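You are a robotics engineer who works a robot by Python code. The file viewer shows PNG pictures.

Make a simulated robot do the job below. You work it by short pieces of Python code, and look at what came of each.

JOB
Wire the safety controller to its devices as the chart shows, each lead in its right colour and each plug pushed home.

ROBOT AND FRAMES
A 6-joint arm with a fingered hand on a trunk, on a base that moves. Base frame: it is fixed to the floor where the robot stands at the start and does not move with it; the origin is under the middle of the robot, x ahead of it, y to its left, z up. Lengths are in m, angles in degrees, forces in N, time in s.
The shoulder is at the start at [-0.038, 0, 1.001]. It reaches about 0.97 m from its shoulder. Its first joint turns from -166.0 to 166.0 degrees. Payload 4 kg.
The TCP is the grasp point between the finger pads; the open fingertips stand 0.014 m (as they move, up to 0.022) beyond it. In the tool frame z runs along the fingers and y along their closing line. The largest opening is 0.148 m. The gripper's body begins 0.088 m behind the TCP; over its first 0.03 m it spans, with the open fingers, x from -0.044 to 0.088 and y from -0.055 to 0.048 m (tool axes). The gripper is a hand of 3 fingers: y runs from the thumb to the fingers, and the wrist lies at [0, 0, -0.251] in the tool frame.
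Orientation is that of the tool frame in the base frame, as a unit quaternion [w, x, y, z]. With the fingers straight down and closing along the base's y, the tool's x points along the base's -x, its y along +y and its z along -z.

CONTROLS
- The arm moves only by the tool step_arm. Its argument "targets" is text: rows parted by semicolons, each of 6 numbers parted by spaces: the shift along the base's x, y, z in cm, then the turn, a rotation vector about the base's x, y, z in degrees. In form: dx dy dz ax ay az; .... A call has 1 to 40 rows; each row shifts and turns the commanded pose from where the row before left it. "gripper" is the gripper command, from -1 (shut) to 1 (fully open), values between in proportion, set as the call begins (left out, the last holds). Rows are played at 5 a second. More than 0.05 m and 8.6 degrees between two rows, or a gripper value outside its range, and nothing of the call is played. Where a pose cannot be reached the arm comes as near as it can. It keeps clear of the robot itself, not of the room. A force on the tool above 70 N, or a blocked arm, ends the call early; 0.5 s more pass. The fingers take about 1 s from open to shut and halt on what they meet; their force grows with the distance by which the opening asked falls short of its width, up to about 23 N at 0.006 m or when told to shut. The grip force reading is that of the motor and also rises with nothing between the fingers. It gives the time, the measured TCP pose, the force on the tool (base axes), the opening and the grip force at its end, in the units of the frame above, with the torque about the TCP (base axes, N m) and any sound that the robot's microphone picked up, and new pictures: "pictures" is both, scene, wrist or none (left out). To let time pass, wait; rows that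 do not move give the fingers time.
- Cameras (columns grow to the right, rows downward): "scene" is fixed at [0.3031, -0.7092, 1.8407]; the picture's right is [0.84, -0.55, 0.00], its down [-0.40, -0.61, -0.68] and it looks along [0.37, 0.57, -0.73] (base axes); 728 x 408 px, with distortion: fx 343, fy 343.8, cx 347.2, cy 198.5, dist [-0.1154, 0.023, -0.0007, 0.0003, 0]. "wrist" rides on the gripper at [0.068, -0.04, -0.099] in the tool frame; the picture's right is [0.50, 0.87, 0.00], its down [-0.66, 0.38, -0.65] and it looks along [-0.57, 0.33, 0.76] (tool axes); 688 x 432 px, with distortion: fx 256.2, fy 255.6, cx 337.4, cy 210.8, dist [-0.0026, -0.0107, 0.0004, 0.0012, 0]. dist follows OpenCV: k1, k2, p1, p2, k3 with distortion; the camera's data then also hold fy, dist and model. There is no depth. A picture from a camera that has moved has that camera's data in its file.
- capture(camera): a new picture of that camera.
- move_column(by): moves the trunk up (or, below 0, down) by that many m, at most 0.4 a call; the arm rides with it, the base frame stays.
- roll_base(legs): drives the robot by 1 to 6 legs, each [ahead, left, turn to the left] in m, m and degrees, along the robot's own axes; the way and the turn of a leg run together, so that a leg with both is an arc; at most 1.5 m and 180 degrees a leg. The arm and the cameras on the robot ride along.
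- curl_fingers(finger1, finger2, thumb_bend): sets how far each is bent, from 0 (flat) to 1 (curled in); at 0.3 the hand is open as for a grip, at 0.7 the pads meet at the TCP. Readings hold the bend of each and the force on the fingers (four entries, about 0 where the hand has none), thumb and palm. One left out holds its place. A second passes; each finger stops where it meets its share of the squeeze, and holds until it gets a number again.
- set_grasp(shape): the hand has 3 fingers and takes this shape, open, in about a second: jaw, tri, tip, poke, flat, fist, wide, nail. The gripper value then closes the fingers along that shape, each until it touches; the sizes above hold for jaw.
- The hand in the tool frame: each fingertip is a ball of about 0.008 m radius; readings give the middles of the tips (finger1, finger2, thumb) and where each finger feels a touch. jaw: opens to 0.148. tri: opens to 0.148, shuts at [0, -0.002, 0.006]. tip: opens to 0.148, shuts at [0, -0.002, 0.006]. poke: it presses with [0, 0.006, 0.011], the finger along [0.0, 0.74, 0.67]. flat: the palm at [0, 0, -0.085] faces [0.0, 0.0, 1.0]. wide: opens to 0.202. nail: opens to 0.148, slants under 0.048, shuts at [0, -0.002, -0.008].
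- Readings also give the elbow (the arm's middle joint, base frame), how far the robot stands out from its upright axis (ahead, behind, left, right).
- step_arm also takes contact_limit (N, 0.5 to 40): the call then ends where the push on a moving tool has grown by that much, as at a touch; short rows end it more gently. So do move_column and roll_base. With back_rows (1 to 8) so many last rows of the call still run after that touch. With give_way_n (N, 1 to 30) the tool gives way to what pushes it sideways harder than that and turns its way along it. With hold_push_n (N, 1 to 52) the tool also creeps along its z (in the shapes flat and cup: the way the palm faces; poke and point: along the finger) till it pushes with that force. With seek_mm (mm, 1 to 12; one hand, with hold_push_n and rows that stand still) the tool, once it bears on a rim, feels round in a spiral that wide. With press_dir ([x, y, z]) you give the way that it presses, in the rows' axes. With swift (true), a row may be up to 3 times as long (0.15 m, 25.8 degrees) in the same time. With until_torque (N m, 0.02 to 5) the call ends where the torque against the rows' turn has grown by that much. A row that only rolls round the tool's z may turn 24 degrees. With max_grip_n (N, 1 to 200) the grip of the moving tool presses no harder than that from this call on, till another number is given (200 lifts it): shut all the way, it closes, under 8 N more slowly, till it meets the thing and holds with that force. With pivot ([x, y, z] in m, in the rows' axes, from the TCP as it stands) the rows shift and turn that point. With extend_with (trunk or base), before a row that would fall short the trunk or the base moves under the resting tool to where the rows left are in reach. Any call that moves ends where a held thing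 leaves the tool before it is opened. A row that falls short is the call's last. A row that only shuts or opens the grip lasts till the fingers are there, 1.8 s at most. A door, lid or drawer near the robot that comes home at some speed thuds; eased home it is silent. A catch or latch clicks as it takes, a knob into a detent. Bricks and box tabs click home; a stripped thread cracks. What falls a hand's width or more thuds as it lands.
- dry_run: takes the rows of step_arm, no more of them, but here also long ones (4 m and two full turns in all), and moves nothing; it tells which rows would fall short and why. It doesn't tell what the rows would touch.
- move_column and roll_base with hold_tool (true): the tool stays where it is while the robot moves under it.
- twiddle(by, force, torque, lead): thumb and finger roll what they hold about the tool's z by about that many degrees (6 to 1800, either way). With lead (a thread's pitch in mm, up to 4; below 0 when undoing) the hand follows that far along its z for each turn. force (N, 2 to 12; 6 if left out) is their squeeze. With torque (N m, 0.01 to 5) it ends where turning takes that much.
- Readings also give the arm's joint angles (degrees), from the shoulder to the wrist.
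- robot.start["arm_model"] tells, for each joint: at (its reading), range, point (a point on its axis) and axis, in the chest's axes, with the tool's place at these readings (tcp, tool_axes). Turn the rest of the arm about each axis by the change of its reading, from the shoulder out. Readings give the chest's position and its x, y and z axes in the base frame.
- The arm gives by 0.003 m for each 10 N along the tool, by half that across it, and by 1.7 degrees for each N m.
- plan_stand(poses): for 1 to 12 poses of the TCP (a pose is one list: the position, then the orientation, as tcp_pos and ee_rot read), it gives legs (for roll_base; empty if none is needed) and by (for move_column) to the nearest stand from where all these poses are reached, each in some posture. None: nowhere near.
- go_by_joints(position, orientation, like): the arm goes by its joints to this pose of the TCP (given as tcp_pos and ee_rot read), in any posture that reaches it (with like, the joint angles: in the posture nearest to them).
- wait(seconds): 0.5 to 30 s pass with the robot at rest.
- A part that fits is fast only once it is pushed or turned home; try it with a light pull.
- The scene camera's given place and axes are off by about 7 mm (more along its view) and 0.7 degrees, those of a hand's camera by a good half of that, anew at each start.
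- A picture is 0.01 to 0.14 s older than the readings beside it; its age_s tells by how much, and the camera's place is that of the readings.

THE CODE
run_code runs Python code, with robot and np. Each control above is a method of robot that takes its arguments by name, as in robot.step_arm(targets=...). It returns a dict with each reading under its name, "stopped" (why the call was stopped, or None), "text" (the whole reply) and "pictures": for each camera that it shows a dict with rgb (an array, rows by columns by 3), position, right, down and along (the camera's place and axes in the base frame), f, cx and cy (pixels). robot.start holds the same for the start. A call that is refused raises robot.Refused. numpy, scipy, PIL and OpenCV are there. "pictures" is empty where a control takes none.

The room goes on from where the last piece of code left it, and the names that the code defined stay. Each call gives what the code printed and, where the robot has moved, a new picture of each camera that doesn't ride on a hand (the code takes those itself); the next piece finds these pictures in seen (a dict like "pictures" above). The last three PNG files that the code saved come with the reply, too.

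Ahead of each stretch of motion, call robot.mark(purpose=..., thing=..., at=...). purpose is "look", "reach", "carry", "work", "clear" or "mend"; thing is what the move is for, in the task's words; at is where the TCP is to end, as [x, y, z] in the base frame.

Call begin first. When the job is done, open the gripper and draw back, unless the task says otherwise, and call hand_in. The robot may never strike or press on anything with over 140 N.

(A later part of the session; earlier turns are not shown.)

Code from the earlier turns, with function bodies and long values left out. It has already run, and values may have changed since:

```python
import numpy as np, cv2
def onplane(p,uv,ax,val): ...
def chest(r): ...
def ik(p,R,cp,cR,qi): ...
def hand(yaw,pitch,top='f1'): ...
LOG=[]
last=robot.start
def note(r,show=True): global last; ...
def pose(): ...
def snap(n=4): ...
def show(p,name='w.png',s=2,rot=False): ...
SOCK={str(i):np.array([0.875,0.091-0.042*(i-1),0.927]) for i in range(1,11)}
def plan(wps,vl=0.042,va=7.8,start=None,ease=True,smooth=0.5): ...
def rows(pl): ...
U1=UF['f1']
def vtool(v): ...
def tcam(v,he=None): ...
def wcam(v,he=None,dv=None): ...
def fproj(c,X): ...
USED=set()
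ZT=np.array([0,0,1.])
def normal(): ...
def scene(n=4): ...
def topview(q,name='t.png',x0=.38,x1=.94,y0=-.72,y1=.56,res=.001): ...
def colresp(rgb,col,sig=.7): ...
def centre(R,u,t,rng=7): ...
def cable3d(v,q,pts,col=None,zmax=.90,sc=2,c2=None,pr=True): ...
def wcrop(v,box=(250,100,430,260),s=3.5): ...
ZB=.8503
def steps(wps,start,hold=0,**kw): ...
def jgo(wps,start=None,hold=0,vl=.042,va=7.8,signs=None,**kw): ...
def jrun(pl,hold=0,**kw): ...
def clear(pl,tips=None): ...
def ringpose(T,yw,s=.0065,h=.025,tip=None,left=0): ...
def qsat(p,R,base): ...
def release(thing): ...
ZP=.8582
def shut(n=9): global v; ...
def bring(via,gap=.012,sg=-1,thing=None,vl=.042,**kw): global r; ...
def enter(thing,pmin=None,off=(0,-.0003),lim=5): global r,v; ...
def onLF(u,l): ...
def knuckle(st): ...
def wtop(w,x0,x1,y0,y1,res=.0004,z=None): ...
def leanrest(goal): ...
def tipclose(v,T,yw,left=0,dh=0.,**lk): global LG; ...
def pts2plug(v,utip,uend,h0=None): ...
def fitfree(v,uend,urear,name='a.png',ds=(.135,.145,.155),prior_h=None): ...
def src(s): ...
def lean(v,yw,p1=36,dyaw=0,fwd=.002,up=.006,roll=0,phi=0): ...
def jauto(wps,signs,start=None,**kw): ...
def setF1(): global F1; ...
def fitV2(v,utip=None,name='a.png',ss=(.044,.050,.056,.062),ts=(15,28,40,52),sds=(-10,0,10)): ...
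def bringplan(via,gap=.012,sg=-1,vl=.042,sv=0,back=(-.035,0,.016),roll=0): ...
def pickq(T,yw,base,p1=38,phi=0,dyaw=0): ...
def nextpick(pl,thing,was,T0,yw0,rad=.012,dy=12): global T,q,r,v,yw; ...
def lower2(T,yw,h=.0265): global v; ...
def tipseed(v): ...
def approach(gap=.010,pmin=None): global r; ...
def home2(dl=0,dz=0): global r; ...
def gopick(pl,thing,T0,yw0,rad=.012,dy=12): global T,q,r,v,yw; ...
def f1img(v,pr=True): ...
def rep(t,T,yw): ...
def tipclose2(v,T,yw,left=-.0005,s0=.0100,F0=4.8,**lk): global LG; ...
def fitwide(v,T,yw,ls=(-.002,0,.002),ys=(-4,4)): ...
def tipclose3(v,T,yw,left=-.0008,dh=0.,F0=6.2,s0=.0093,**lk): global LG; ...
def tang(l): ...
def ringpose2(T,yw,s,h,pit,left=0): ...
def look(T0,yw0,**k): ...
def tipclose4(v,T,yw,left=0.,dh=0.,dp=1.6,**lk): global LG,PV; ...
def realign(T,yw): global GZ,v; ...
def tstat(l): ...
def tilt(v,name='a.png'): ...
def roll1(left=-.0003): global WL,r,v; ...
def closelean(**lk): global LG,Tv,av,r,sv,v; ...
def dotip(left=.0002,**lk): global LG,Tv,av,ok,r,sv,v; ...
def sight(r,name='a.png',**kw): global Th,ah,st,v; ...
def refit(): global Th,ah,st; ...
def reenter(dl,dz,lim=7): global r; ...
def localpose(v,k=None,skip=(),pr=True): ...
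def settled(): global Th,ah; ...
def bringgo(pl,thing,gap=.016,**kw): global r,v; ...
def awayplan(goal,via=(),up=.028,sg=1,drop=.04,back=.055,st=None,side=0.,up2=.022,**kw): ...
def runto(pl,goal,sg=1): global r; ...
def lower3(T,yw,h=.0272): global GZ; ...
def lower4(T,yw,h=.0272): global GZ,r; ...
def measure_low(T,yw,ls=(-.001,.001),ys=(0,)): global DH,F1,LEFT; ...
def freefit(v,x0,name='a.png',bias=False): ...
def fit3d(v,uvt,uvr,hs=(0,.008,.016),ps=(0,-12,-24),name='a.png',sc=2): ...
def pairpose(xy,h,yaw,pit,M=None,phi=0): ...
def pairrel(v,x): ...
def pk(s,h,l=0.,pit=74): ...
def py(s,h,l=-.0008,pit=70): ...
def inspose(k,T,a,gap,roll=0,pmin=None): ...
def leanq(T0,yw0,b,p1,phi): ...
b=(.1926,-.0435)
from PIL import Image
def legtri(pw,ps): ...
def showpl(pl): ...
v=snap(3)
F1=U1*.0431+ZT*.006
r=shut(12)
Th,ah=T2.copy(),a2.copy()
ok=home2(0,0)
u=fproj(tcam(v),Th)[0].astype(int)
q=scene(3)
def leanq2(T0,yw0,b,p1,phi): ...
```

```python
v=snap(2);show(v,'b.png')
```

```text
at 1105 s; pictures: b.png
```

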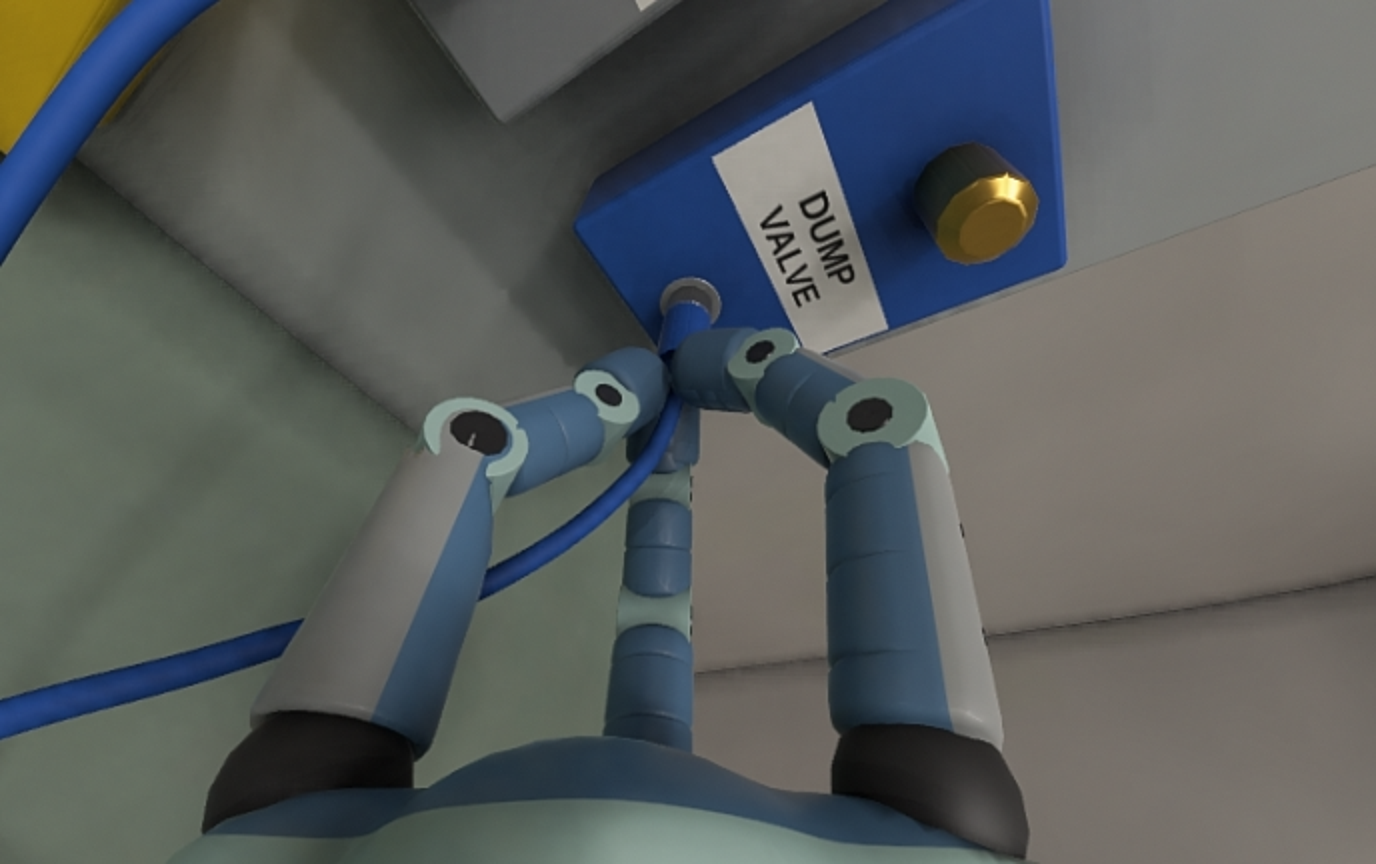

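```python
c=wcam(v);print('knob front',onplane(c,np.array([993,225])/2,1,SOCK['valve'][1]),'knob base',onplane(c,np.array([958,188])/2,0,SOCK['valve'][0]))
p,R=pose();print('f1 open',p+R@F1)
goal=(np.array([.725,-.425,1.075]),hand(-25,36))
n_=normal()
wps=[(p+[0,0,.024]-n_*.012,R),(p+[0,0,.046]-n_*.06,None),goal]
pl=jauto(wps,[0,0,1]);clear(pl);showpl(pl)
for x in pl[0][:4]: print((x[0]+x[1]@F1).round(4))
```

```text
knob front [ 0.86768592 -0.45451204  1.12023332] knob base [ 0.89253716 -0.45620634  1.12012902]
f1 open [ 0.85662058 -0.45162493  1.07554154]
rows 7 q end [47.  3. 86. 44. 34. 17.] J4 [113, 102, 90, 77, 65, 51, 44] J5 [50, 48, 45, 42, 39, 36, 34] J6 range -54.0 17.0 pitch [5, 11, 18, 24, 29, 34, 36]
max x [0.859, 0.843, 0.828, 0.812, 0.794, 0.774, 0.763] 
lowest mm [159, 180, 194, 203, 204, 203, 202]
[ 0.838 -0.451  1.049] yaw -2 pitch 6 wrist [ 0.59 -0.44  1.07] cam [ 0.75 -0.38  1.1 ] tip [ 0.893 -0.454  1.056] [ 48  24  79 113  50 -54]
[ 0.818 -0.451  1.064] yaw -3 pitch 11 wrist [ 0.57 -0.44  1.11] cam [ 0.73 -0.38  1.12] tip [ 0.874 -0.454  1.065] [ 50  21  79 102  48 -43]
[ 0.798 -0.45   1.073] yaw -6 pitch 18 wrist [ 0.56 -0.43  1.15] cam [ 0.72 -0.37  1.14] tip [ 0.854 -0.456  1.067] [ 51  17  79  90  45 -30]
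[ 0.778 -0.446  1.077] yaw -10 pitch 24 wrist [ 0.55 -0.41  1.18] cam [ 0.72 -0.37  1.16] tip [ 0.832 -0.456  1.066] [ 51  13  79  77  42 -17]
[ 0.758 -0.438  1.077] yaw -15 pitch 30 wrist [ 0.55 -0.38  1.2 ] cam [ 0.71 -0.36  1.16] tip [ 0.81  -0.453  1.061] [50  9 81 65 39 -4]
[ 0.737 -0.43   1.076] yaw -21 pitch 34 wrist [ 0.54 -0.35  1.22] cam [ 0.71 -0.35  1.16] tip [ 0.785 -0.449  1.055] [48  5 84 51 36 10]
[ 0.725 -0.425  1.075] yaw -25 pitch 36 wrist [ 0.54 -0.34  1.22] cam [ 0.7  -0.34  1.16] tip [ 0.771 -0.447  1.053] [47  3 86 44 34 17]
[ 0.8477 -0.4516  1.0915]
[ 0.8325 -0.4526  1.1049]
[ 0.8172 -0.4534  1.112 ]
[ 0.801  -0.4517  1.114 ]
at 1105 s; pictures: scene
```

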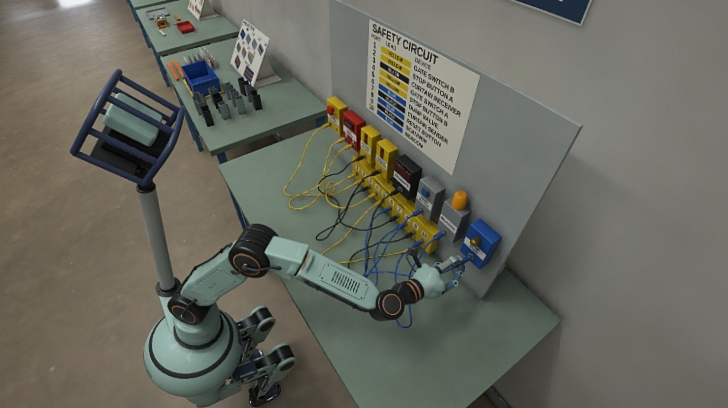

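```python
release('blue lead in the dump valve')
p,R=pose()
wps=[(p+[0,0,.028]-n_*.007,R),(p+[0,0,.052]-n_*.06,None),goal]
pl=jauto(wps,[0,0,1]);print([np.round(x[0],3).tolist() for x in pl[0]])
robot.mark(purpose='clear',thing='blue lead in the dump valve',at=list(map(float,goal[0])))
r=jrun(pl)
if not r['stopped'] and jgo.err<.01:
    COL='yellow'
    robot.mark(purpose='reach',thing='yellow lead for stop button B',at=list(map(float,goal[0]+[-.06,.245,0])))
    r=note(robot.roll_base(legs=[[-.06,.245,0]]));print(r['robot x, y, heading'])
    v=snap(2);show(v,'b.png');q=scene(3);topview(q,'t.png',x0=.42,x1=.94,y0=-.5,y1=.3,res=.0006);
```

```text
opened [0.53, 0.65, 0.65] [0.1, 0.4, -0.1] [0.1, 0.0, 0.0, 0.1, 0.0, 0.1]
rows 7 q end [47.  3. 86. 44. 35. 18.] J4 [112, 102, 89, 77, 64, 51, 44] J5 [50, 48, 45, 42, 39, 36, 35] J6 range -54.0 18.0 pitch [5, 11, 17, 23, 29, 34, 36]
[[0.839, -0.453, 1.051], [0.821, -0.453, 1.067], [0.8, -0.452, 1.077], [0.779, -0.448, 1.082], [0.759, -0.44, 1.081], [0.737, -0.43, 1.077], [0.725, -0.425, 1.075]]
moved | t 1107.7 None err mm 1.7 deg 0.4 q [47.1, 3.1, 0.0, 86.0, 43.7, 34.2, 17.1] F [-0.2, 0.7, -0.1] ff [0.1, 0.0, 0.1, 0.0, 0.1, 0.0] []
stop: None | t 1110.5 tcp [0.6642, -0.178, 1.0753] F [-0.9, -0.4, 0.2] T [0.02, 0.0, 0.0] bend [0.51, 0.65, 0.65] ff [0.1, 0.0, 0.0, 0.1, 0.0, 0.0] q [47.1, 3.2, 0.0, 85.9, 43.6, 34.4, 17.2]
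[0.1287, 0.205, 0.0]
at 1111 s; pictures: scene, b.png, t.png
```

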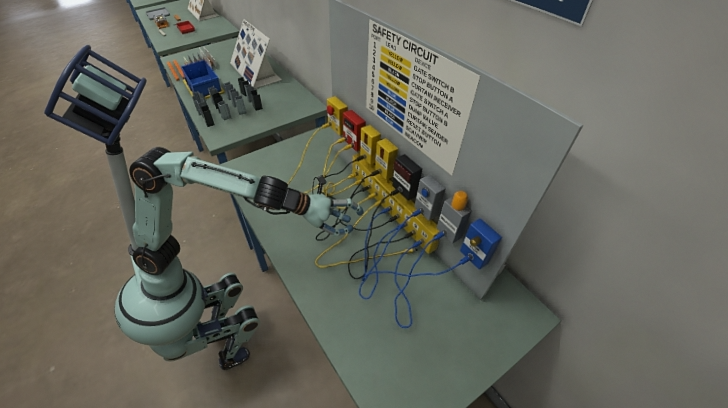

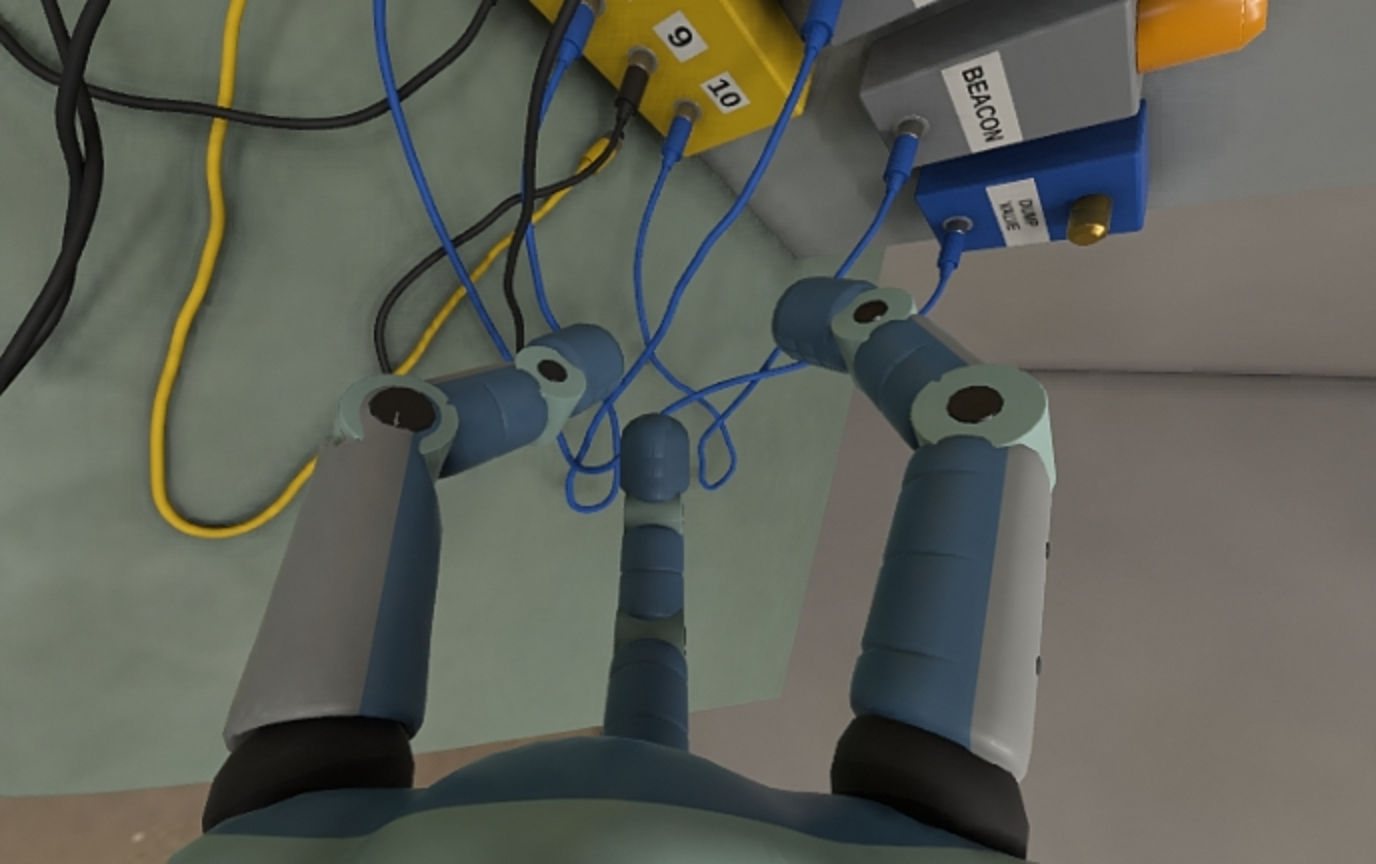

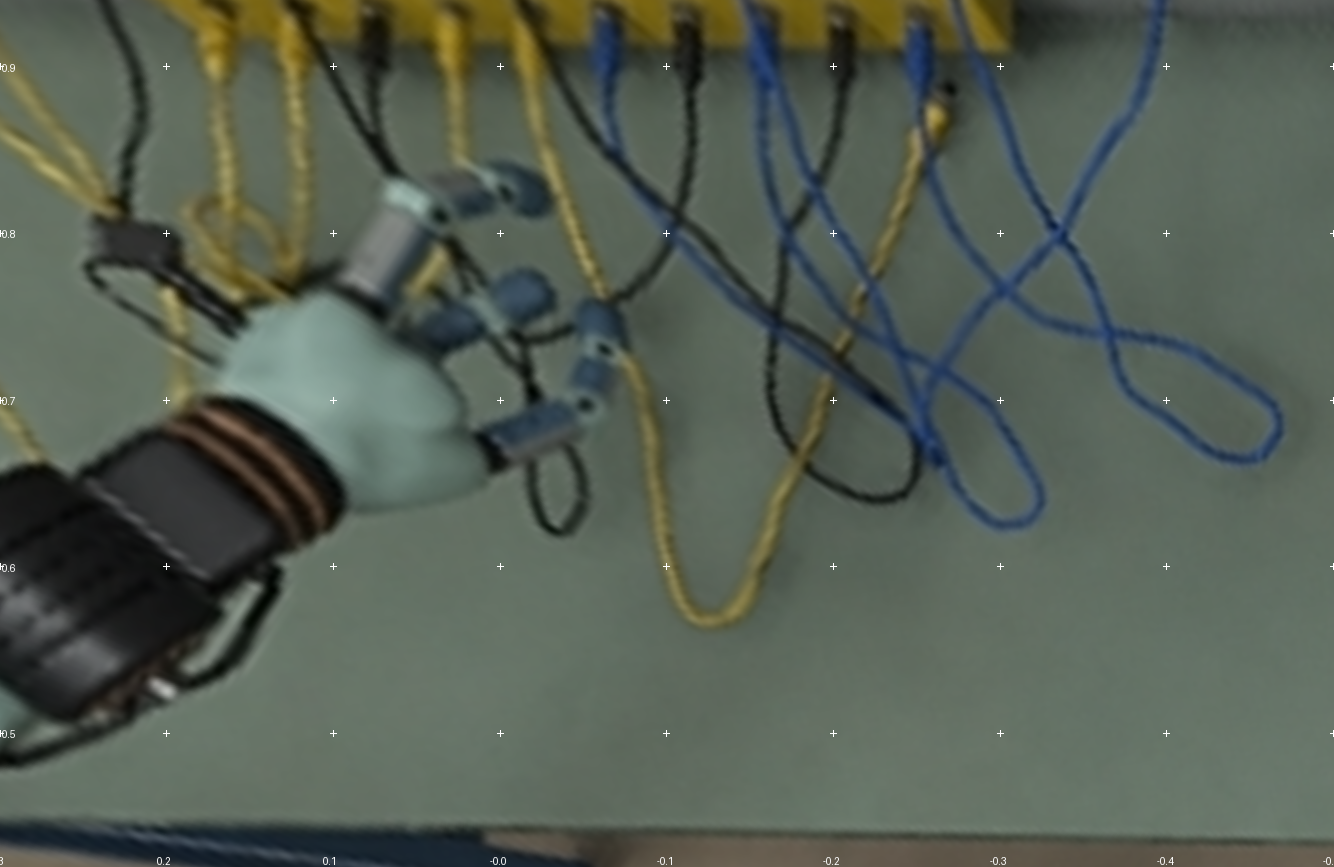

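```python
b=tuple(last['robot x, y, heading'][:2])
Y=cable3d(v,q,[(218,140),(213,230),(190,310),(165,400),(157,470),(170,515),(215,534),(265,517),(300,480)],col='yellow',zmax=.90)
print()
Y2=cable3d(v,q,[(410,362),(445,312),(480,270),(510,240),(560,195)],col='yellow',zmax=.90)
c=wcam(v)
im=Image.fromarray(q['rgb'].astype(np.uint8)).crop((300,205,400,285));im.resize((1000,800),Image.LANCZOS).save('c.png')
for uv in((3,385),(30,340),(60,290)):
    print(uv,[ (onplane(c,np.array(uv)/2,2,z).round(3).tolist(),((fproj(q,onplane(c,np.array(uv)/2,2,z))[0]-[300,205])*10).round().tolist()) for z in(.88,.91,.94)])
```

```text
[ 0.744 -0.075  0.852] span mm 8 dia 6.5
[ 0.7033 -0.0878  0.862 ] span mm 24 dia 5.9
[ 0.6663 -0.0896  0.855 ] span mm 14 dia 6.8
[ 0.6247 -0.0925  0.853 ] span mm 10 dia 6.1
[ 0.5939 -0.1001  0.853 ] span mm 10 dia 6.5
[ 0.5756 -0.1098  0.8555] span mm 16 dia 5.9
[ 0.5701 -0.1276  0.855 ] span mm 13 dia 5.2
[ 0.5804 -0.1443  0.8555] span mm 11 dia 5.5
[ 0.601  -0.1533  0.855 ] span mm 10 dia 5.7

[ 0.6776 -0.1846  0.855 ] span mm 10 dia 6.0
[ 0.713  -0.1933  0.8555] span mm 8 dia 6.0
[ 0.741  -0.1984  0.8725] span mm 40 dia 5.4
[ 0.7687 -0.2106  0.8685] span mm 16 dia 6.2
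[ 0.8225 -0.2386  0.854 ] span mm 12 dia 7.0
(3, 385) [([0.618, -0.049, 0.88], [170.0, 331.0]), ([0.62, -0.053, 0.91], [177.0, 282.0]), ([0.623, -0.057, 0.94], [184.0, 231.0])]
(30, 340) [([0.635, -0.051, 0.88], [217.0, 312.0]), ([0.636, -0.055, 0.91], [220.0, 265.0]), ([0.637, -0.059, 0.94], [223.0, 216.0])]
(60, 290) [([0.656, -0.053, 0.88], [270.0, 290.0]), ([0.655, -0.057, 0.91], [268.0, 245.0]), ([0.654, -0.061, 0.94], [267.0, 199.0])]
at 1111 s; pictures: c.png
```

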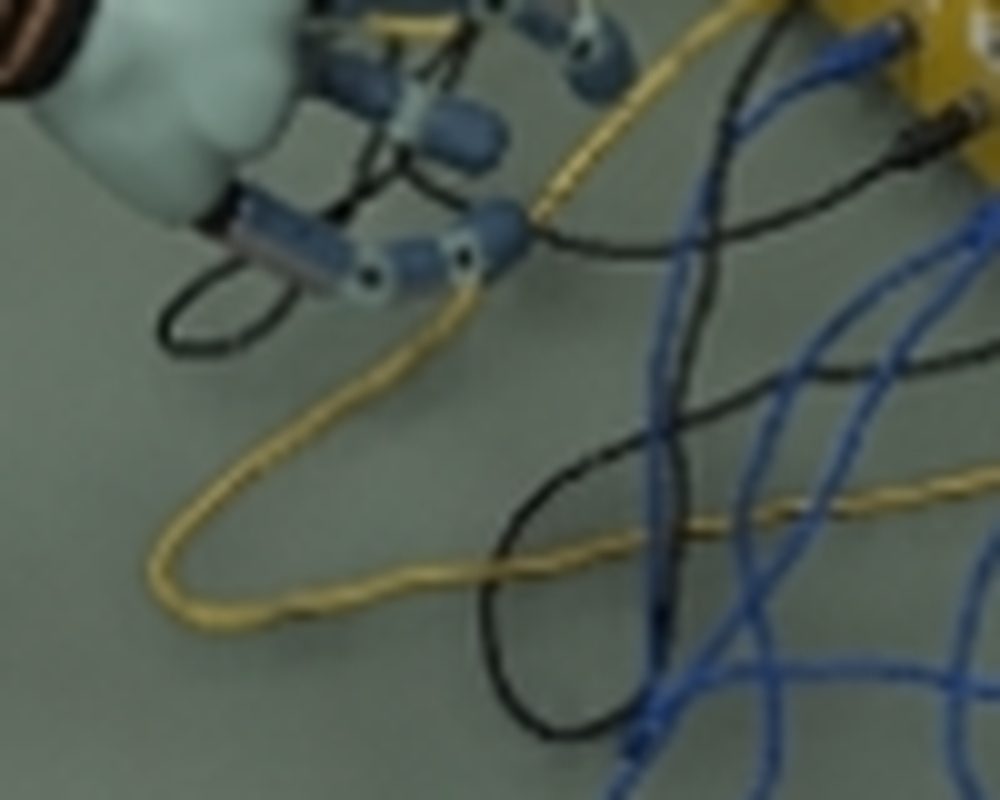

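```python
FT=np.array(last['fingertips'][0]);FT=U1*(FT@U1)+ZT*.006;print(FT)
def hookpose(xy,h,yaw,pit=94):
    R=hand(yaw,pit);return np.r_[xy[0],xy[1],ZB+h]-R@FT,R
g=hookpose((.592,-.126),.014,-14)
pl=jauto([(np.array([.60,-.15,1.01]),None),hookpose((.592,-.126),.06,-14,90),g],[0,1,1],vl=.04);clear(pl);showpl(pl)
DR=[((.582,-.126),-14),((.555,-.118),-16),((.525,-.09),-20),((.503,-.045),-27),((.492,.01),-34),((.488,.075),-40)]
W=[hookpose(xy,.0088,y_) for xy,y_ in DR]
pd=plan(W,vl=.02,va=5,start=g)
print(robot.dry_run(targets='; '.join(rows((pl[0]+pd[0],pl[1]))))['text'],len(pl[0]),len(pd[0]),qsat(*W[-1],b))
```

```text
[0.03765125 0.02173797 0.006     ]
rows 10 q end [40. 18. 78.  7. 77. 32.] J4 [41, 36, 31, 26, 22, 18, 14, 11, 8, 7] J5 [38, 44, 50, 56, 61, 67, 72, 76, 77, 77] J6 range 19.0 32.0 pitch [39, 46, 53, 60, 66, 73, 80, 87, 87, 85]
max x [0.694, 0.677, 0.661, 0.647, 0.636, 0.631, 0.632, 0.636, 0.639, 0.643] 
lowest mm [192, 172, 152, 133, 112, 92, 73, 52, 22, 3]
[ 0.654 -0.173  1.065] yaw -24 pitch 39 wrist [ 0.48 -0.09  1.22] cam [ 0.63 -0.09  1.16] tip [ 0.699 -0.194  1.039] [48  3 86 41 38 19]
[ 0.634 -0.165  1.044] yaw -23 pitch 46 wrist [ 0.47 -0.1   1.23] cam [ 0.62 -0.08  1.14] tip [ 0.677 -0.183  1.013] [48  3 86 36 44 21]
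[ 0.614 -0.156  1.024] yaw -22 pitch 53 wrist [ 0.47 -0.1   1.22] cam [ 0.61 -0.08  1.13] tip [ 0.654 -0.172  0.988] [48  4 85 31 50 22]
[ 0.598 -0.148  1.004] yaw -21 pitch 60 wrist [ 0.48 -0.1   1.22] cam [ 0.61 -0.08  1.11] tip [ 0.634 -0.161  0.962] [48  5 84 26 56 24]
[ 0.585 -0.14   0.983] yaw -20 pitch 67 wrist [ 0.49 -0.11  1.21] cam [ 0.6  -0.07  1.09] tip [ 0.616 -0.151  0.937] [47  6 83 22 61 26]
[ 0.574 -0.132  0.962] yaw -18 pitch 74 wrist [ 0.51 -0.11  1.2 ] cam [ 0.6  -0.07  1.07] tip [ 0.6   -0.141  0.913] [46  9 81 18 67 27]
[ 0.563 -0.125  0.942] yaw -17 pitch 81 wrist [ 0.53 -0.11  1.19] cam [ 0.6  -0.06  1.05] tip [ 0.583 -0.131  0.89 ] [44 11 79 14 72 29]
[ 0.555 -0.119  0.919] yaw -13 pitch 88 wrist [ 0.55 -0.12  1.17] cam [ 0.61 -0.06  1.02] tip [ 0.569 -0.123  0.865] [42 14 77 11 76 31]
[ 0.55  -0.116  0.891] yaw 165 pitch 88 wrist [ 0.56 -0.12  1.14] cam [ 0.61 -0.06  0.99] tip [ 0.56  -0.118  0.836] [41 17 78  8 77 32]
[ 0.55  -0.116  0.873] yaw 166 pitch 86 wrist [ 0.57 -0.12  1.12] cam [ 0.61 -0.06  0.97] tip [ 0.558 -0.118  0.818] [40 18 78  7 77 32]
every row is in reach
fingertips at the last pose, as now bent (base frame): [[0.488, 0.075, 0.858], [0.439, 0.097, 0.862], [0.458, 0.12, 0.862]] 10 15 [[21, -11, 117, 7, 64, 76]]
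at 1111 s; pictures: scene
```

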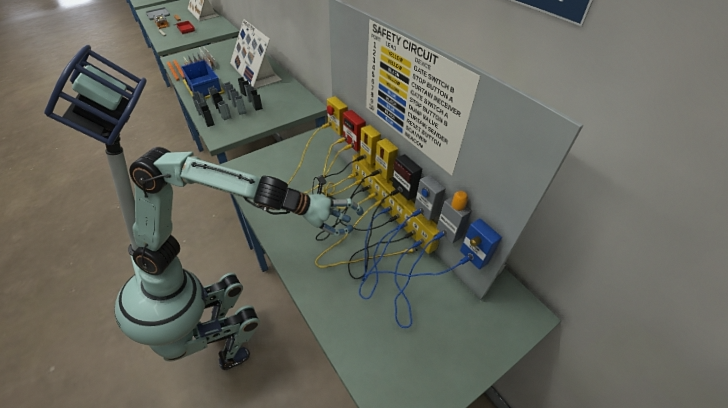

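```python
g=hookpose((.592,-.126),.015,-14)
pl=jauto([(np.array([.60,-.15,1.01]),None),hookpose((.592,-.126),.06,-14,90),g],[0,1,1],vl=.036)
robot.mark(purpose='reach',thing='yellow lead for stop button B',at=list(map(float,g[0])))
r=jrun(pl,hold=1);v=snap(3);show(v,'b.png')
p,R=vtool(v);print((p+np.array(r['fingertips'])@R.T-[0,0,ZB]).round(4),(pose()[0]+np.array(r['fingertips'])@pose()[1].T-[0,0,ZB]).round(4))
```

```text
rows 10 q end [40. 18. 78.  7. 77. 32.] J4 [41, 36, 31, 26, 22, 18, 14, 10, 8, 7] J5 [38, 44, 50, 56, 62, 67, 72, 77, 77, 77] J6 range 19.0 32.0 pitch [39, 46, 53, 60, 67, 74, 81, 88, 87, 85]
moved | t 1112.9 None err mm 2.1 deg 0.4 q [40.3, 18.1, 0.0, 78.8, 7.5, 76.2, 32.4] F [0.6, 0.1, 0.1] ff [0.0, 0.0, 0.0, 0.0, 0.0, 0.1] []
[[ 0.5911 -0.1247  0.0147]
 [ 0.537  -0.126   0.0171]
 [ 0.5446 -0.0975  0.0173]] [[ 0.5908 -0.1246  0.0154]
 [ 0.5367 -0.1259  0.0177]
 [ 0.5444 -0.0974  0.0179]]
at 1113 s; pictures: scene, b.png
```

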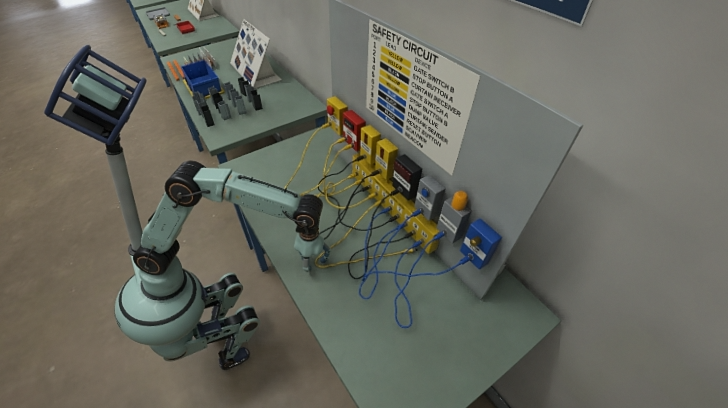

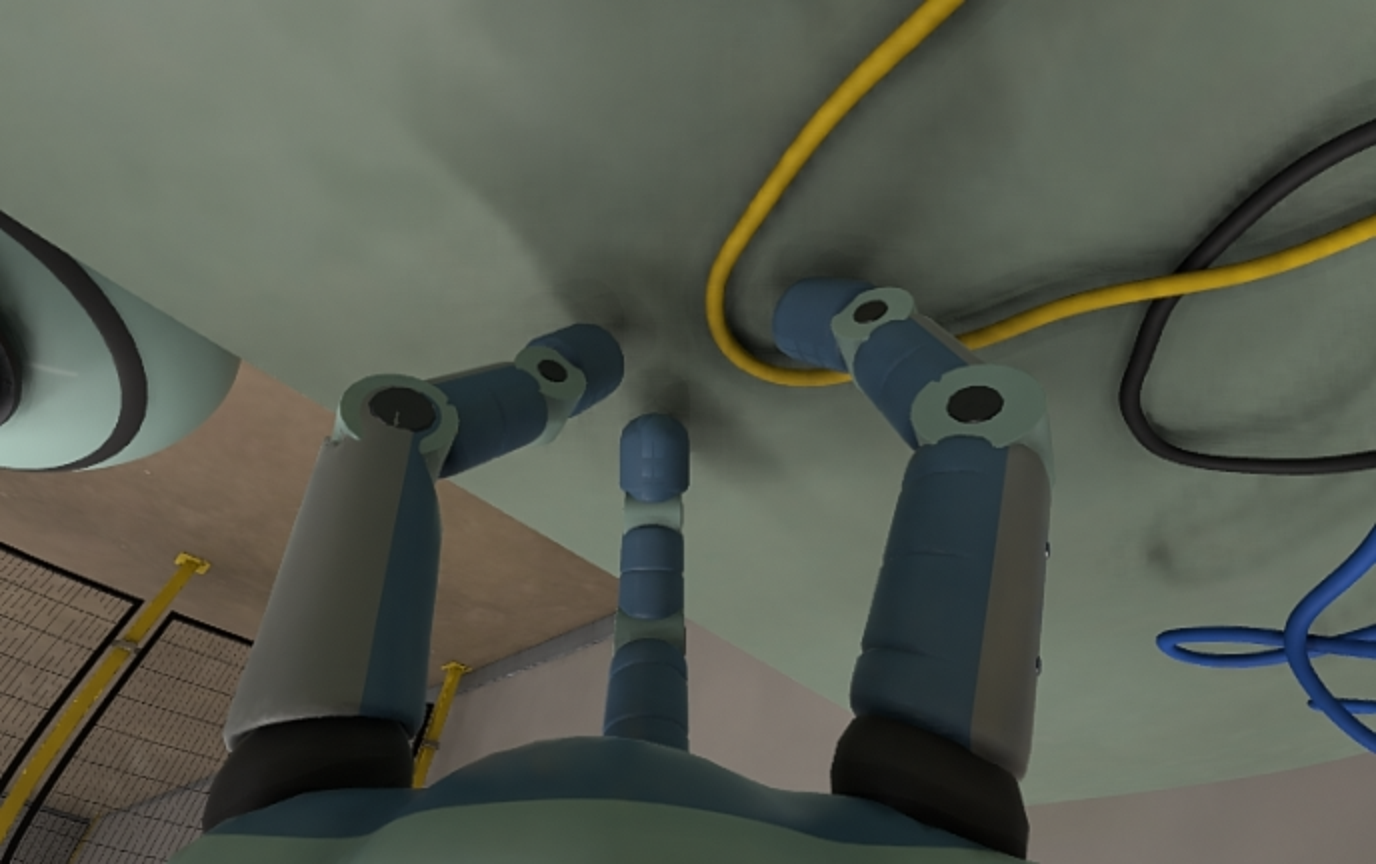

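```python
W=[hookpose((.590,-.126),.009,-14)]+[hookpose(xy,.009,y_) for xy,y_ in DR[:3]]
robot.mark(purpose='work',thing='rake the yellow lead out to free its plug',at=list(map(float,W[-1][0])))
pd=plan(W[1:],vl=.012,va=4,start=W[0]);pl=([W[0]]+pd[0],g)
r=steps(pl[0],pl[1],contact_limit=5);print(r['time'],r['stopped'],r['ft_force'],r['finger forces'],r.get('touch'),[l for l in r['text'].split('\n') if l.startswith('heard')])
v=snap(2);show(v,'b.png');p,R=vtool(v);print((p+np.array(r['fingertips'])@R.T-[0,0,ZB]).round(4))
q=scene(2);topview(q,'t.png',x0=.42,x1=.94,y0=-.5,y1=.3,res=.0006);
```

```text
1115.1 stopped in row 5: the force on the tool changed by as much as was asked; the commanded pose now lies on the row's line, as far along as the tool got [-0.2, 0.2, 0.4] [0.0, 0.0, 0.0, 0.1, 0.1, 0.1] None []
[[ 0.5632 -0.1195  0.0087]
 [ 0.511  -0.1202  0.011 ]
 [ 0.5192 -0.0918  0.011 ]]
at 1115 s; pictures: scene, b.png, t.png
```

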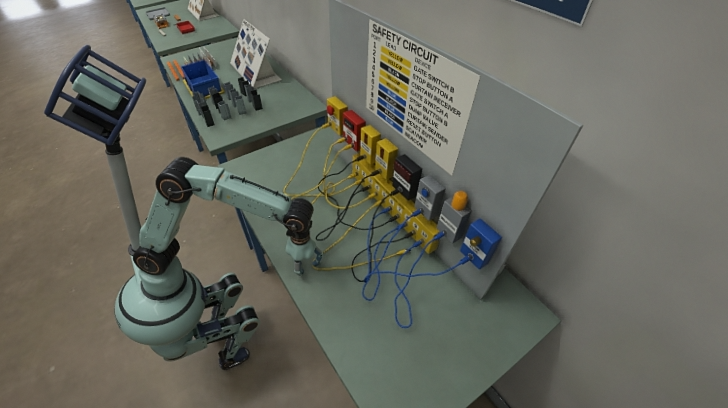

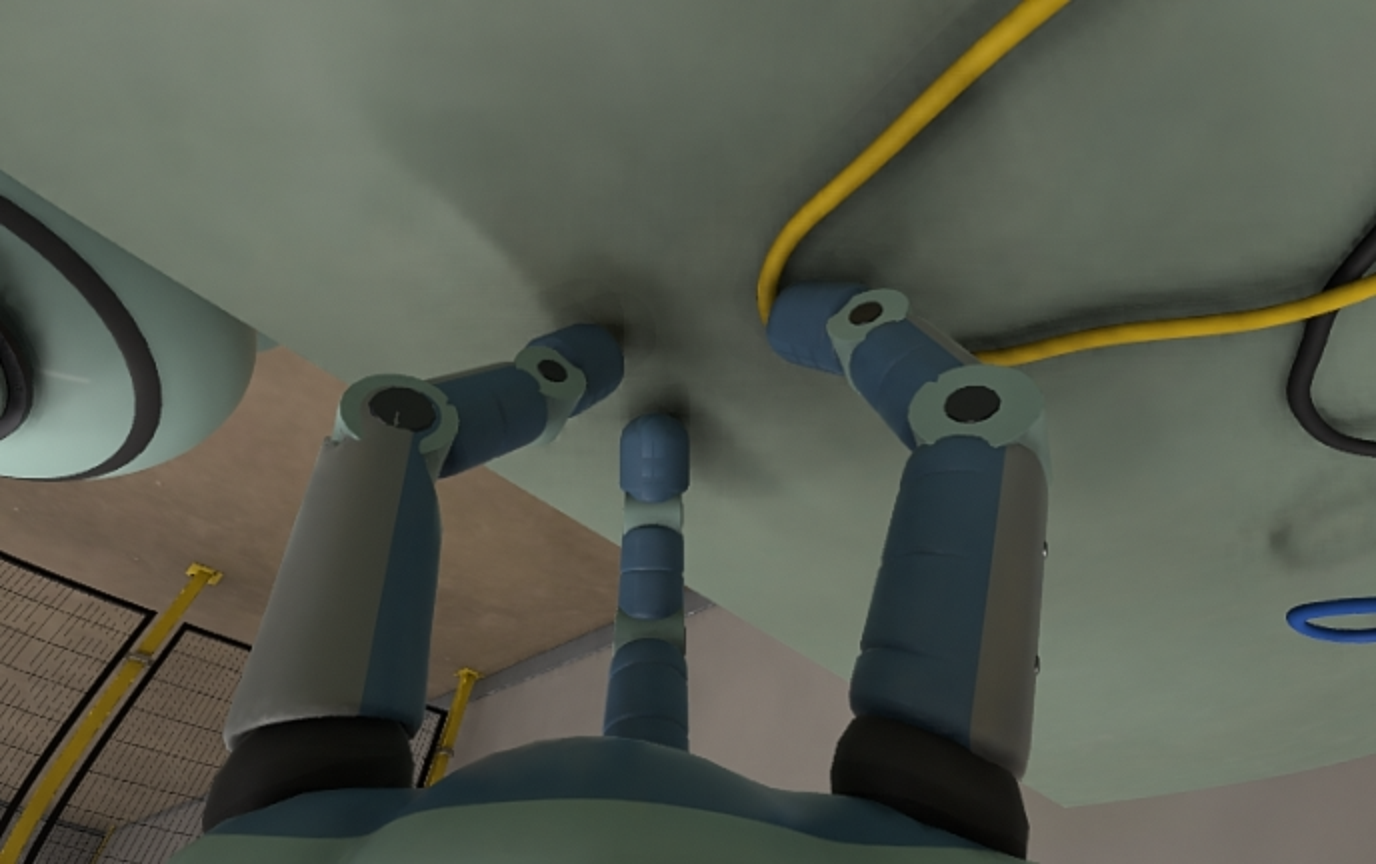

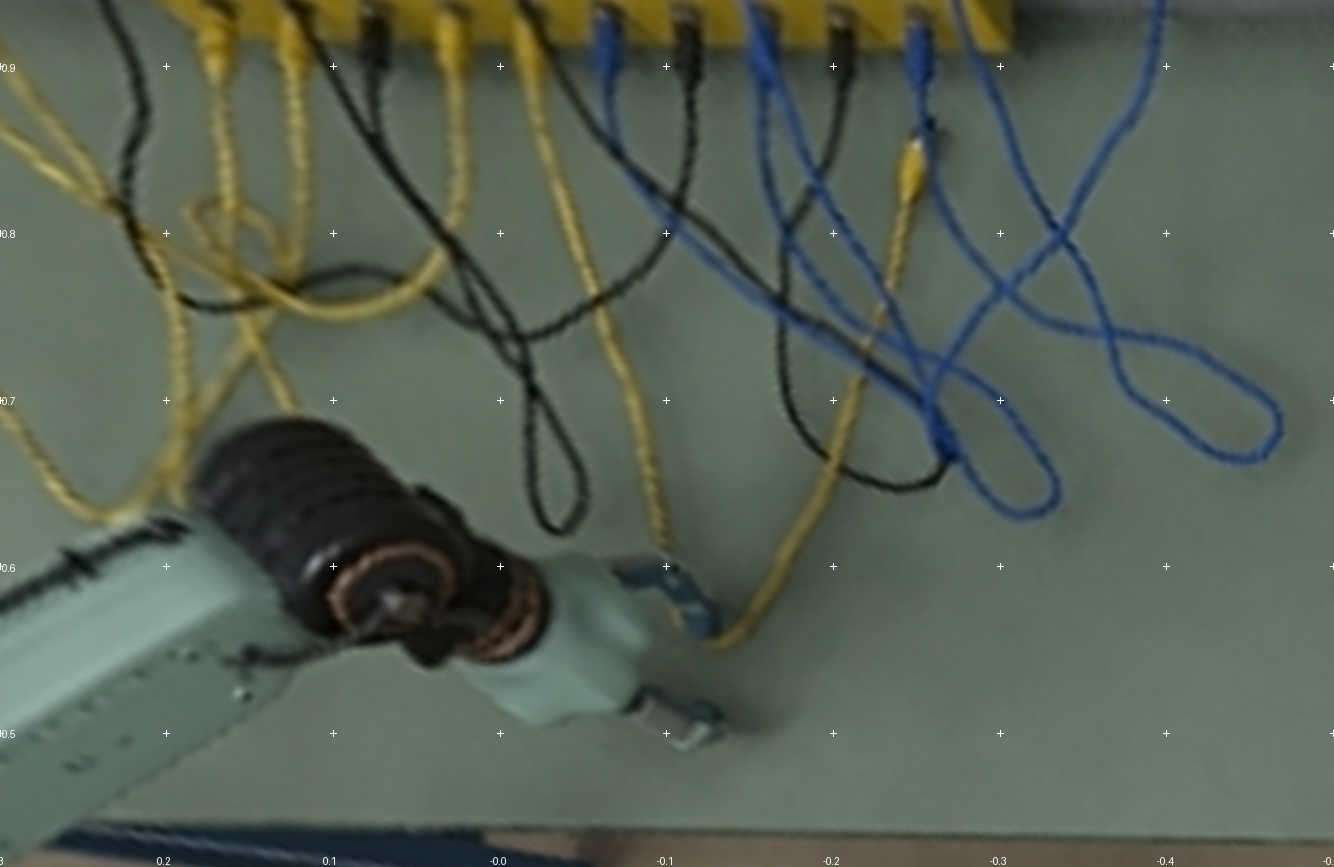

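```python
print(r['fingertips'][0]);FT=np.array(r['fingertips'][0]);FT=U1*.0432+ZT*.006
p,R=pose();F0=p+R@FT;print(F0-[0,0,ZB])
W=[hookpose((.556,-.117),.0102,-16),hookpose((.527,-.09),.0102,-20),hookpose((.510,-.06),.0102,-24)]
robot.mark(purpose='work',thing='rake the yellow lead out to free its plug',at=list(map(float,W[-1][0])))
pd=plan(W[1:],vl=.012,va=4,start=W[0]);pl=([W[0]]+pd[0],(p,R))
r=steps(pl[0],pl[1],contact_limit=6);print(r['time'],r['stopped'],r['ft_force'],r['finger forces'],r.get('touch'),r['fingertips'][0],[l for l in r['text'].split('\n') if l.startswith('heard')])
v=snap(2);show(v,'b.png');p,R=vtool(v);print((p+np.array(r['fingertips'])@R.T-[0,0,ZB]).round(4))
q=scene(2);topview(q,'t.png',x0=.42,x1=.94,y0=-.5,y1=.3,res=.0006);
```

```text
[0.0358, 0.021, 0.0061]
[ 0.56434083 -0.12055929  0.00899123]
1117.5 stopped in row 5: the force on the tool changed by as much as was asked; the commanded pose now lies on the row's line, as far along as the tool got [2.9, 0.5, 2.4] [0.0, 0.0, 0.0, 0.0, 0.1, 0.0] None [0.0448, 0.0221, 0.0061] []
[[ 0.5456 -0.0979  0.0117]
 [ 0.4845 -0.0963  0.015 ]
 [ 0.4943 -0.0684  0.0151]]
at 1118 s; pictures: scene, b.png, t.png
```

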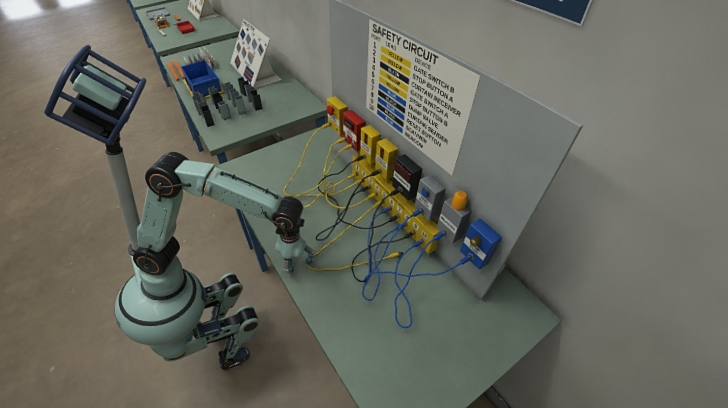

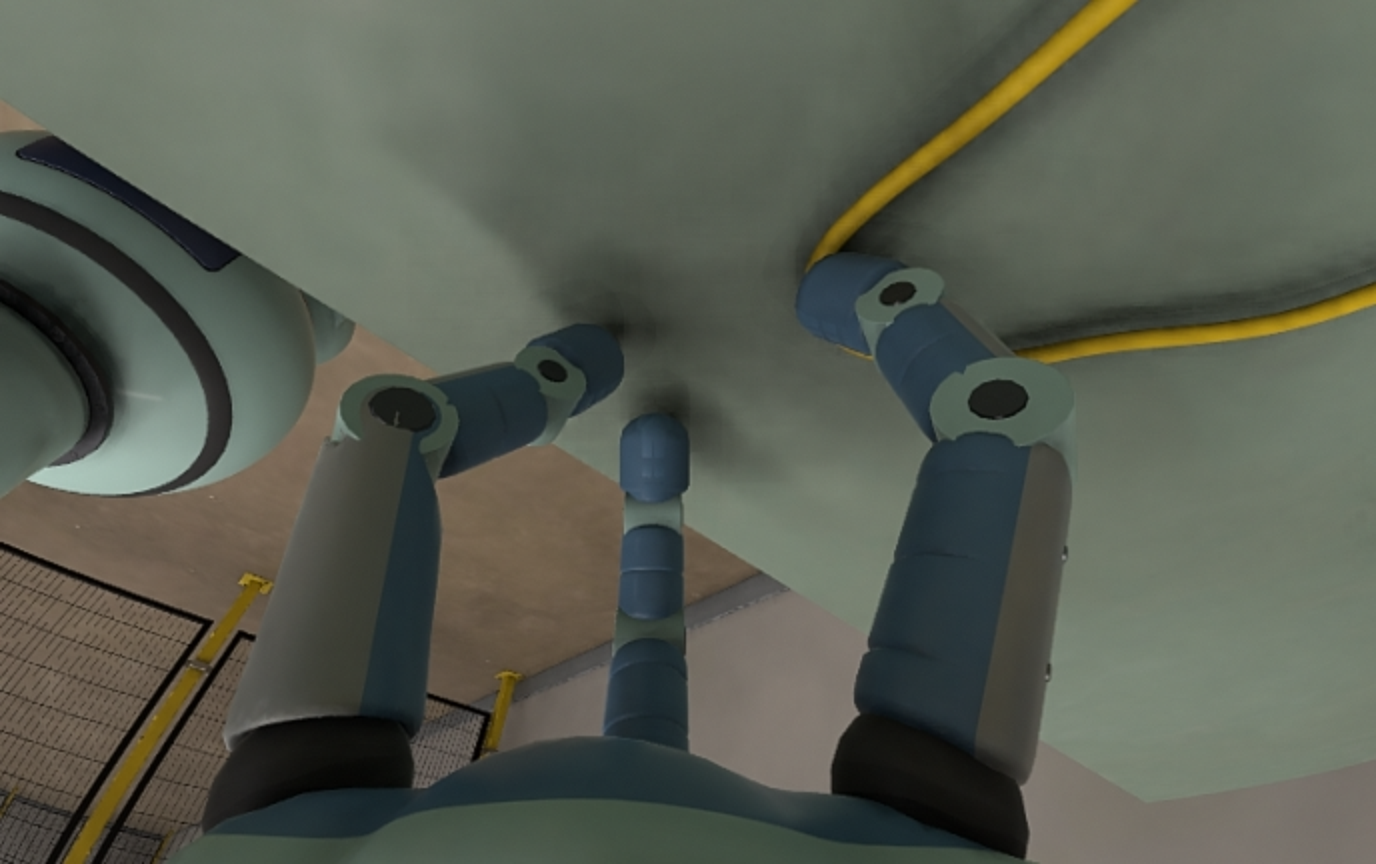

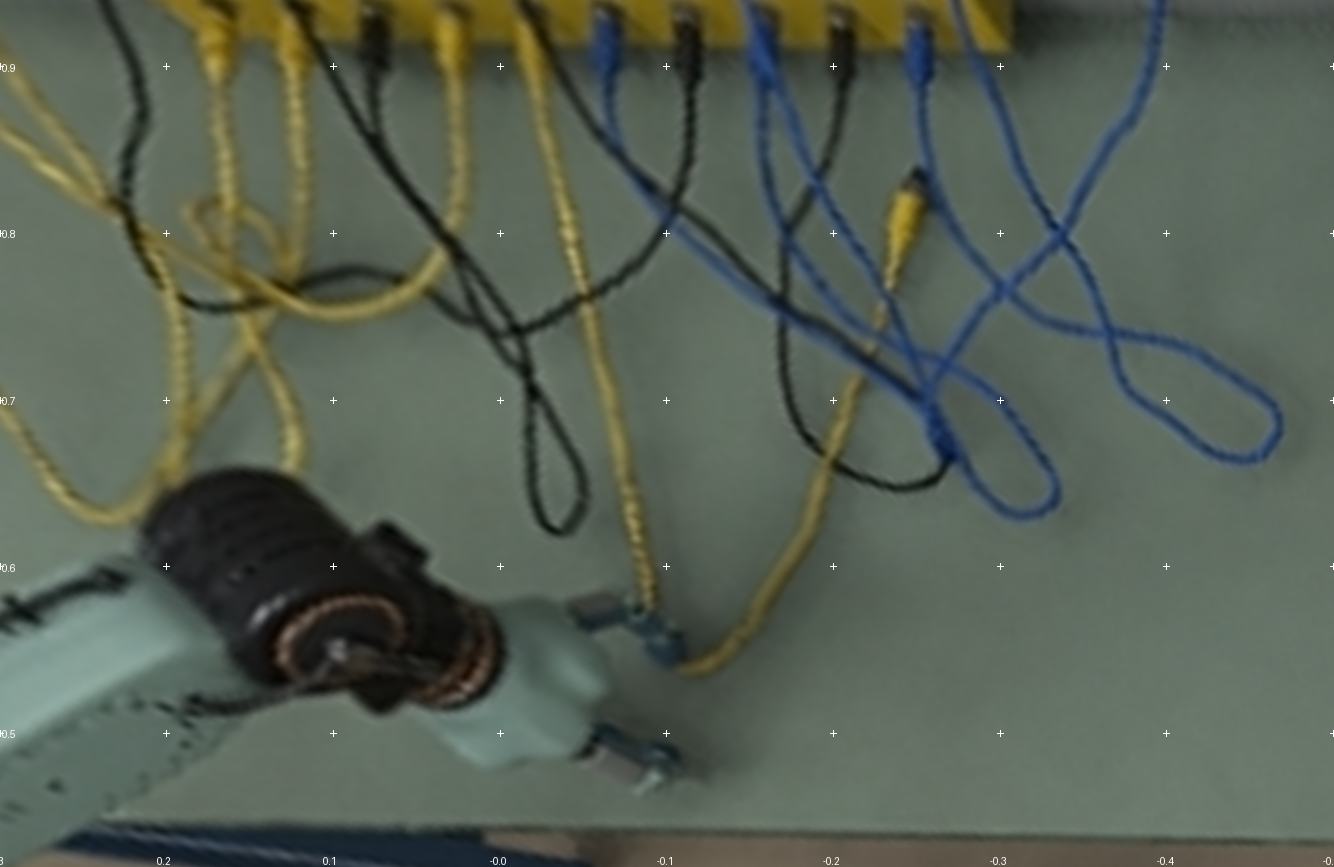

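```python
Y=cable3d(v,q,[(1040,354),(1100,346),(1160,339),(1230,331),(1300,315),(1360,297)],col='yellow',zmax=.875)
print()
def scenecable(q,pts,z=.855):
    R2=colresp(q['rgb'],'yellow',.8);P_=fproj(q,np.c_[np.array(pts),np.full(len(pts),ZP)]);Tn=np.gradient(P_,axis=0)
    return np.array([onplane(q,centre(R2,u,t)[0],2,z) for u,t in zip(P_,Tn)])
print(scenecable(q,[(.54,-.125),(.56,-.15),(.59,-.168),(.62,-.185),(.65,-.194),(.68,-.204),(.71,-.213)]).round(4))
```

```text
[ 0.5725 -0.1533  0.8555] span mm 6 dia 3.2
[ 0.5841 -0.1605  0.856 ] span mm 6 dia 4.1
[ 0.5951 -0.1681  0.8565] span mm 6 dia 4.2
[ 0.6074 -0.1766  0.8575] span mm 6 dia 4.1
[ 0.6205 -0.1841  0.8575] span mm 5 dia 3.7
[ 0.6322 -0.1881  0.8575] span mm 5 dia 3.9

[[ 0.5427 -0.121   0.855 ]
 [ 0.5631 -0.1451  0.855 ]
 [ 0.5923 -0.1639  0.855 ]
 [ 0.6215 -0.1822  0.855 ]
 [ 0.6515 -0.1914  0.855 ]
 [ 0.6817 -0.2013  0.855 ]
 [ 0.7117 -0.2105  0.855 ]]
at 1118 s; pictures: none, as the robot has not moved
```

```python
p,R=pose()
PC=np.array([.632,-.188]);yc=-19
g=pairpose(PC,.022,yc,70)
W=[(p+[.008,0,.008],R),(p+[.025,-.012,.024],hand(-19,90)),pairpose(PC+[-.015,.012],.034,yc,75),g]
pl=plan(W,vl=.028,va=6,start=(p,R));clear(pl)
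robot.mark(purpose='mend',thing='pinch the yellow lead instead of raking it',at=list(map(float,g[0])))
r=steps(pl[0],pl[1],hold=1);print(r['time'],r['stopped'],r['ft_force'],r['finger forces'],r['fingertips'])
v=snap(3);show(v,'b.png');p,R=vtool(v);print((p+np.array(r['fingertips'])@R.T-[0,0,ZB]).round(4))
q=scene(2);topview(q,'t.png',x0=.42,x1=.94,y0=-.5,y1=.3,res=.0006);
```

```text
max x [0.605, 0.617, 0.631, 0.646, 0.661, 0.675, 0.686, 0.689] 
lowest mm [11, 24, 27, 26, 25, 22, 17, 10]
1119.9 None [0.2, 0.6, 0.3] [0.0, 0.0, 0.0, 0.0, 0.0, 0.0] [[0.0381, 0.0209, 0.0054], [-0.0149, 0.0085, 0.0069], [0.0002, -0.0169, 0.0068]]
[[ 0.6762 -0.2038  0.0378]
 [ 0.625  -0.2028  0.0192]
 [ 0.635  -0.1749  0.0195]]
at 1120 s; pictures: scene, b.png, t.png
```

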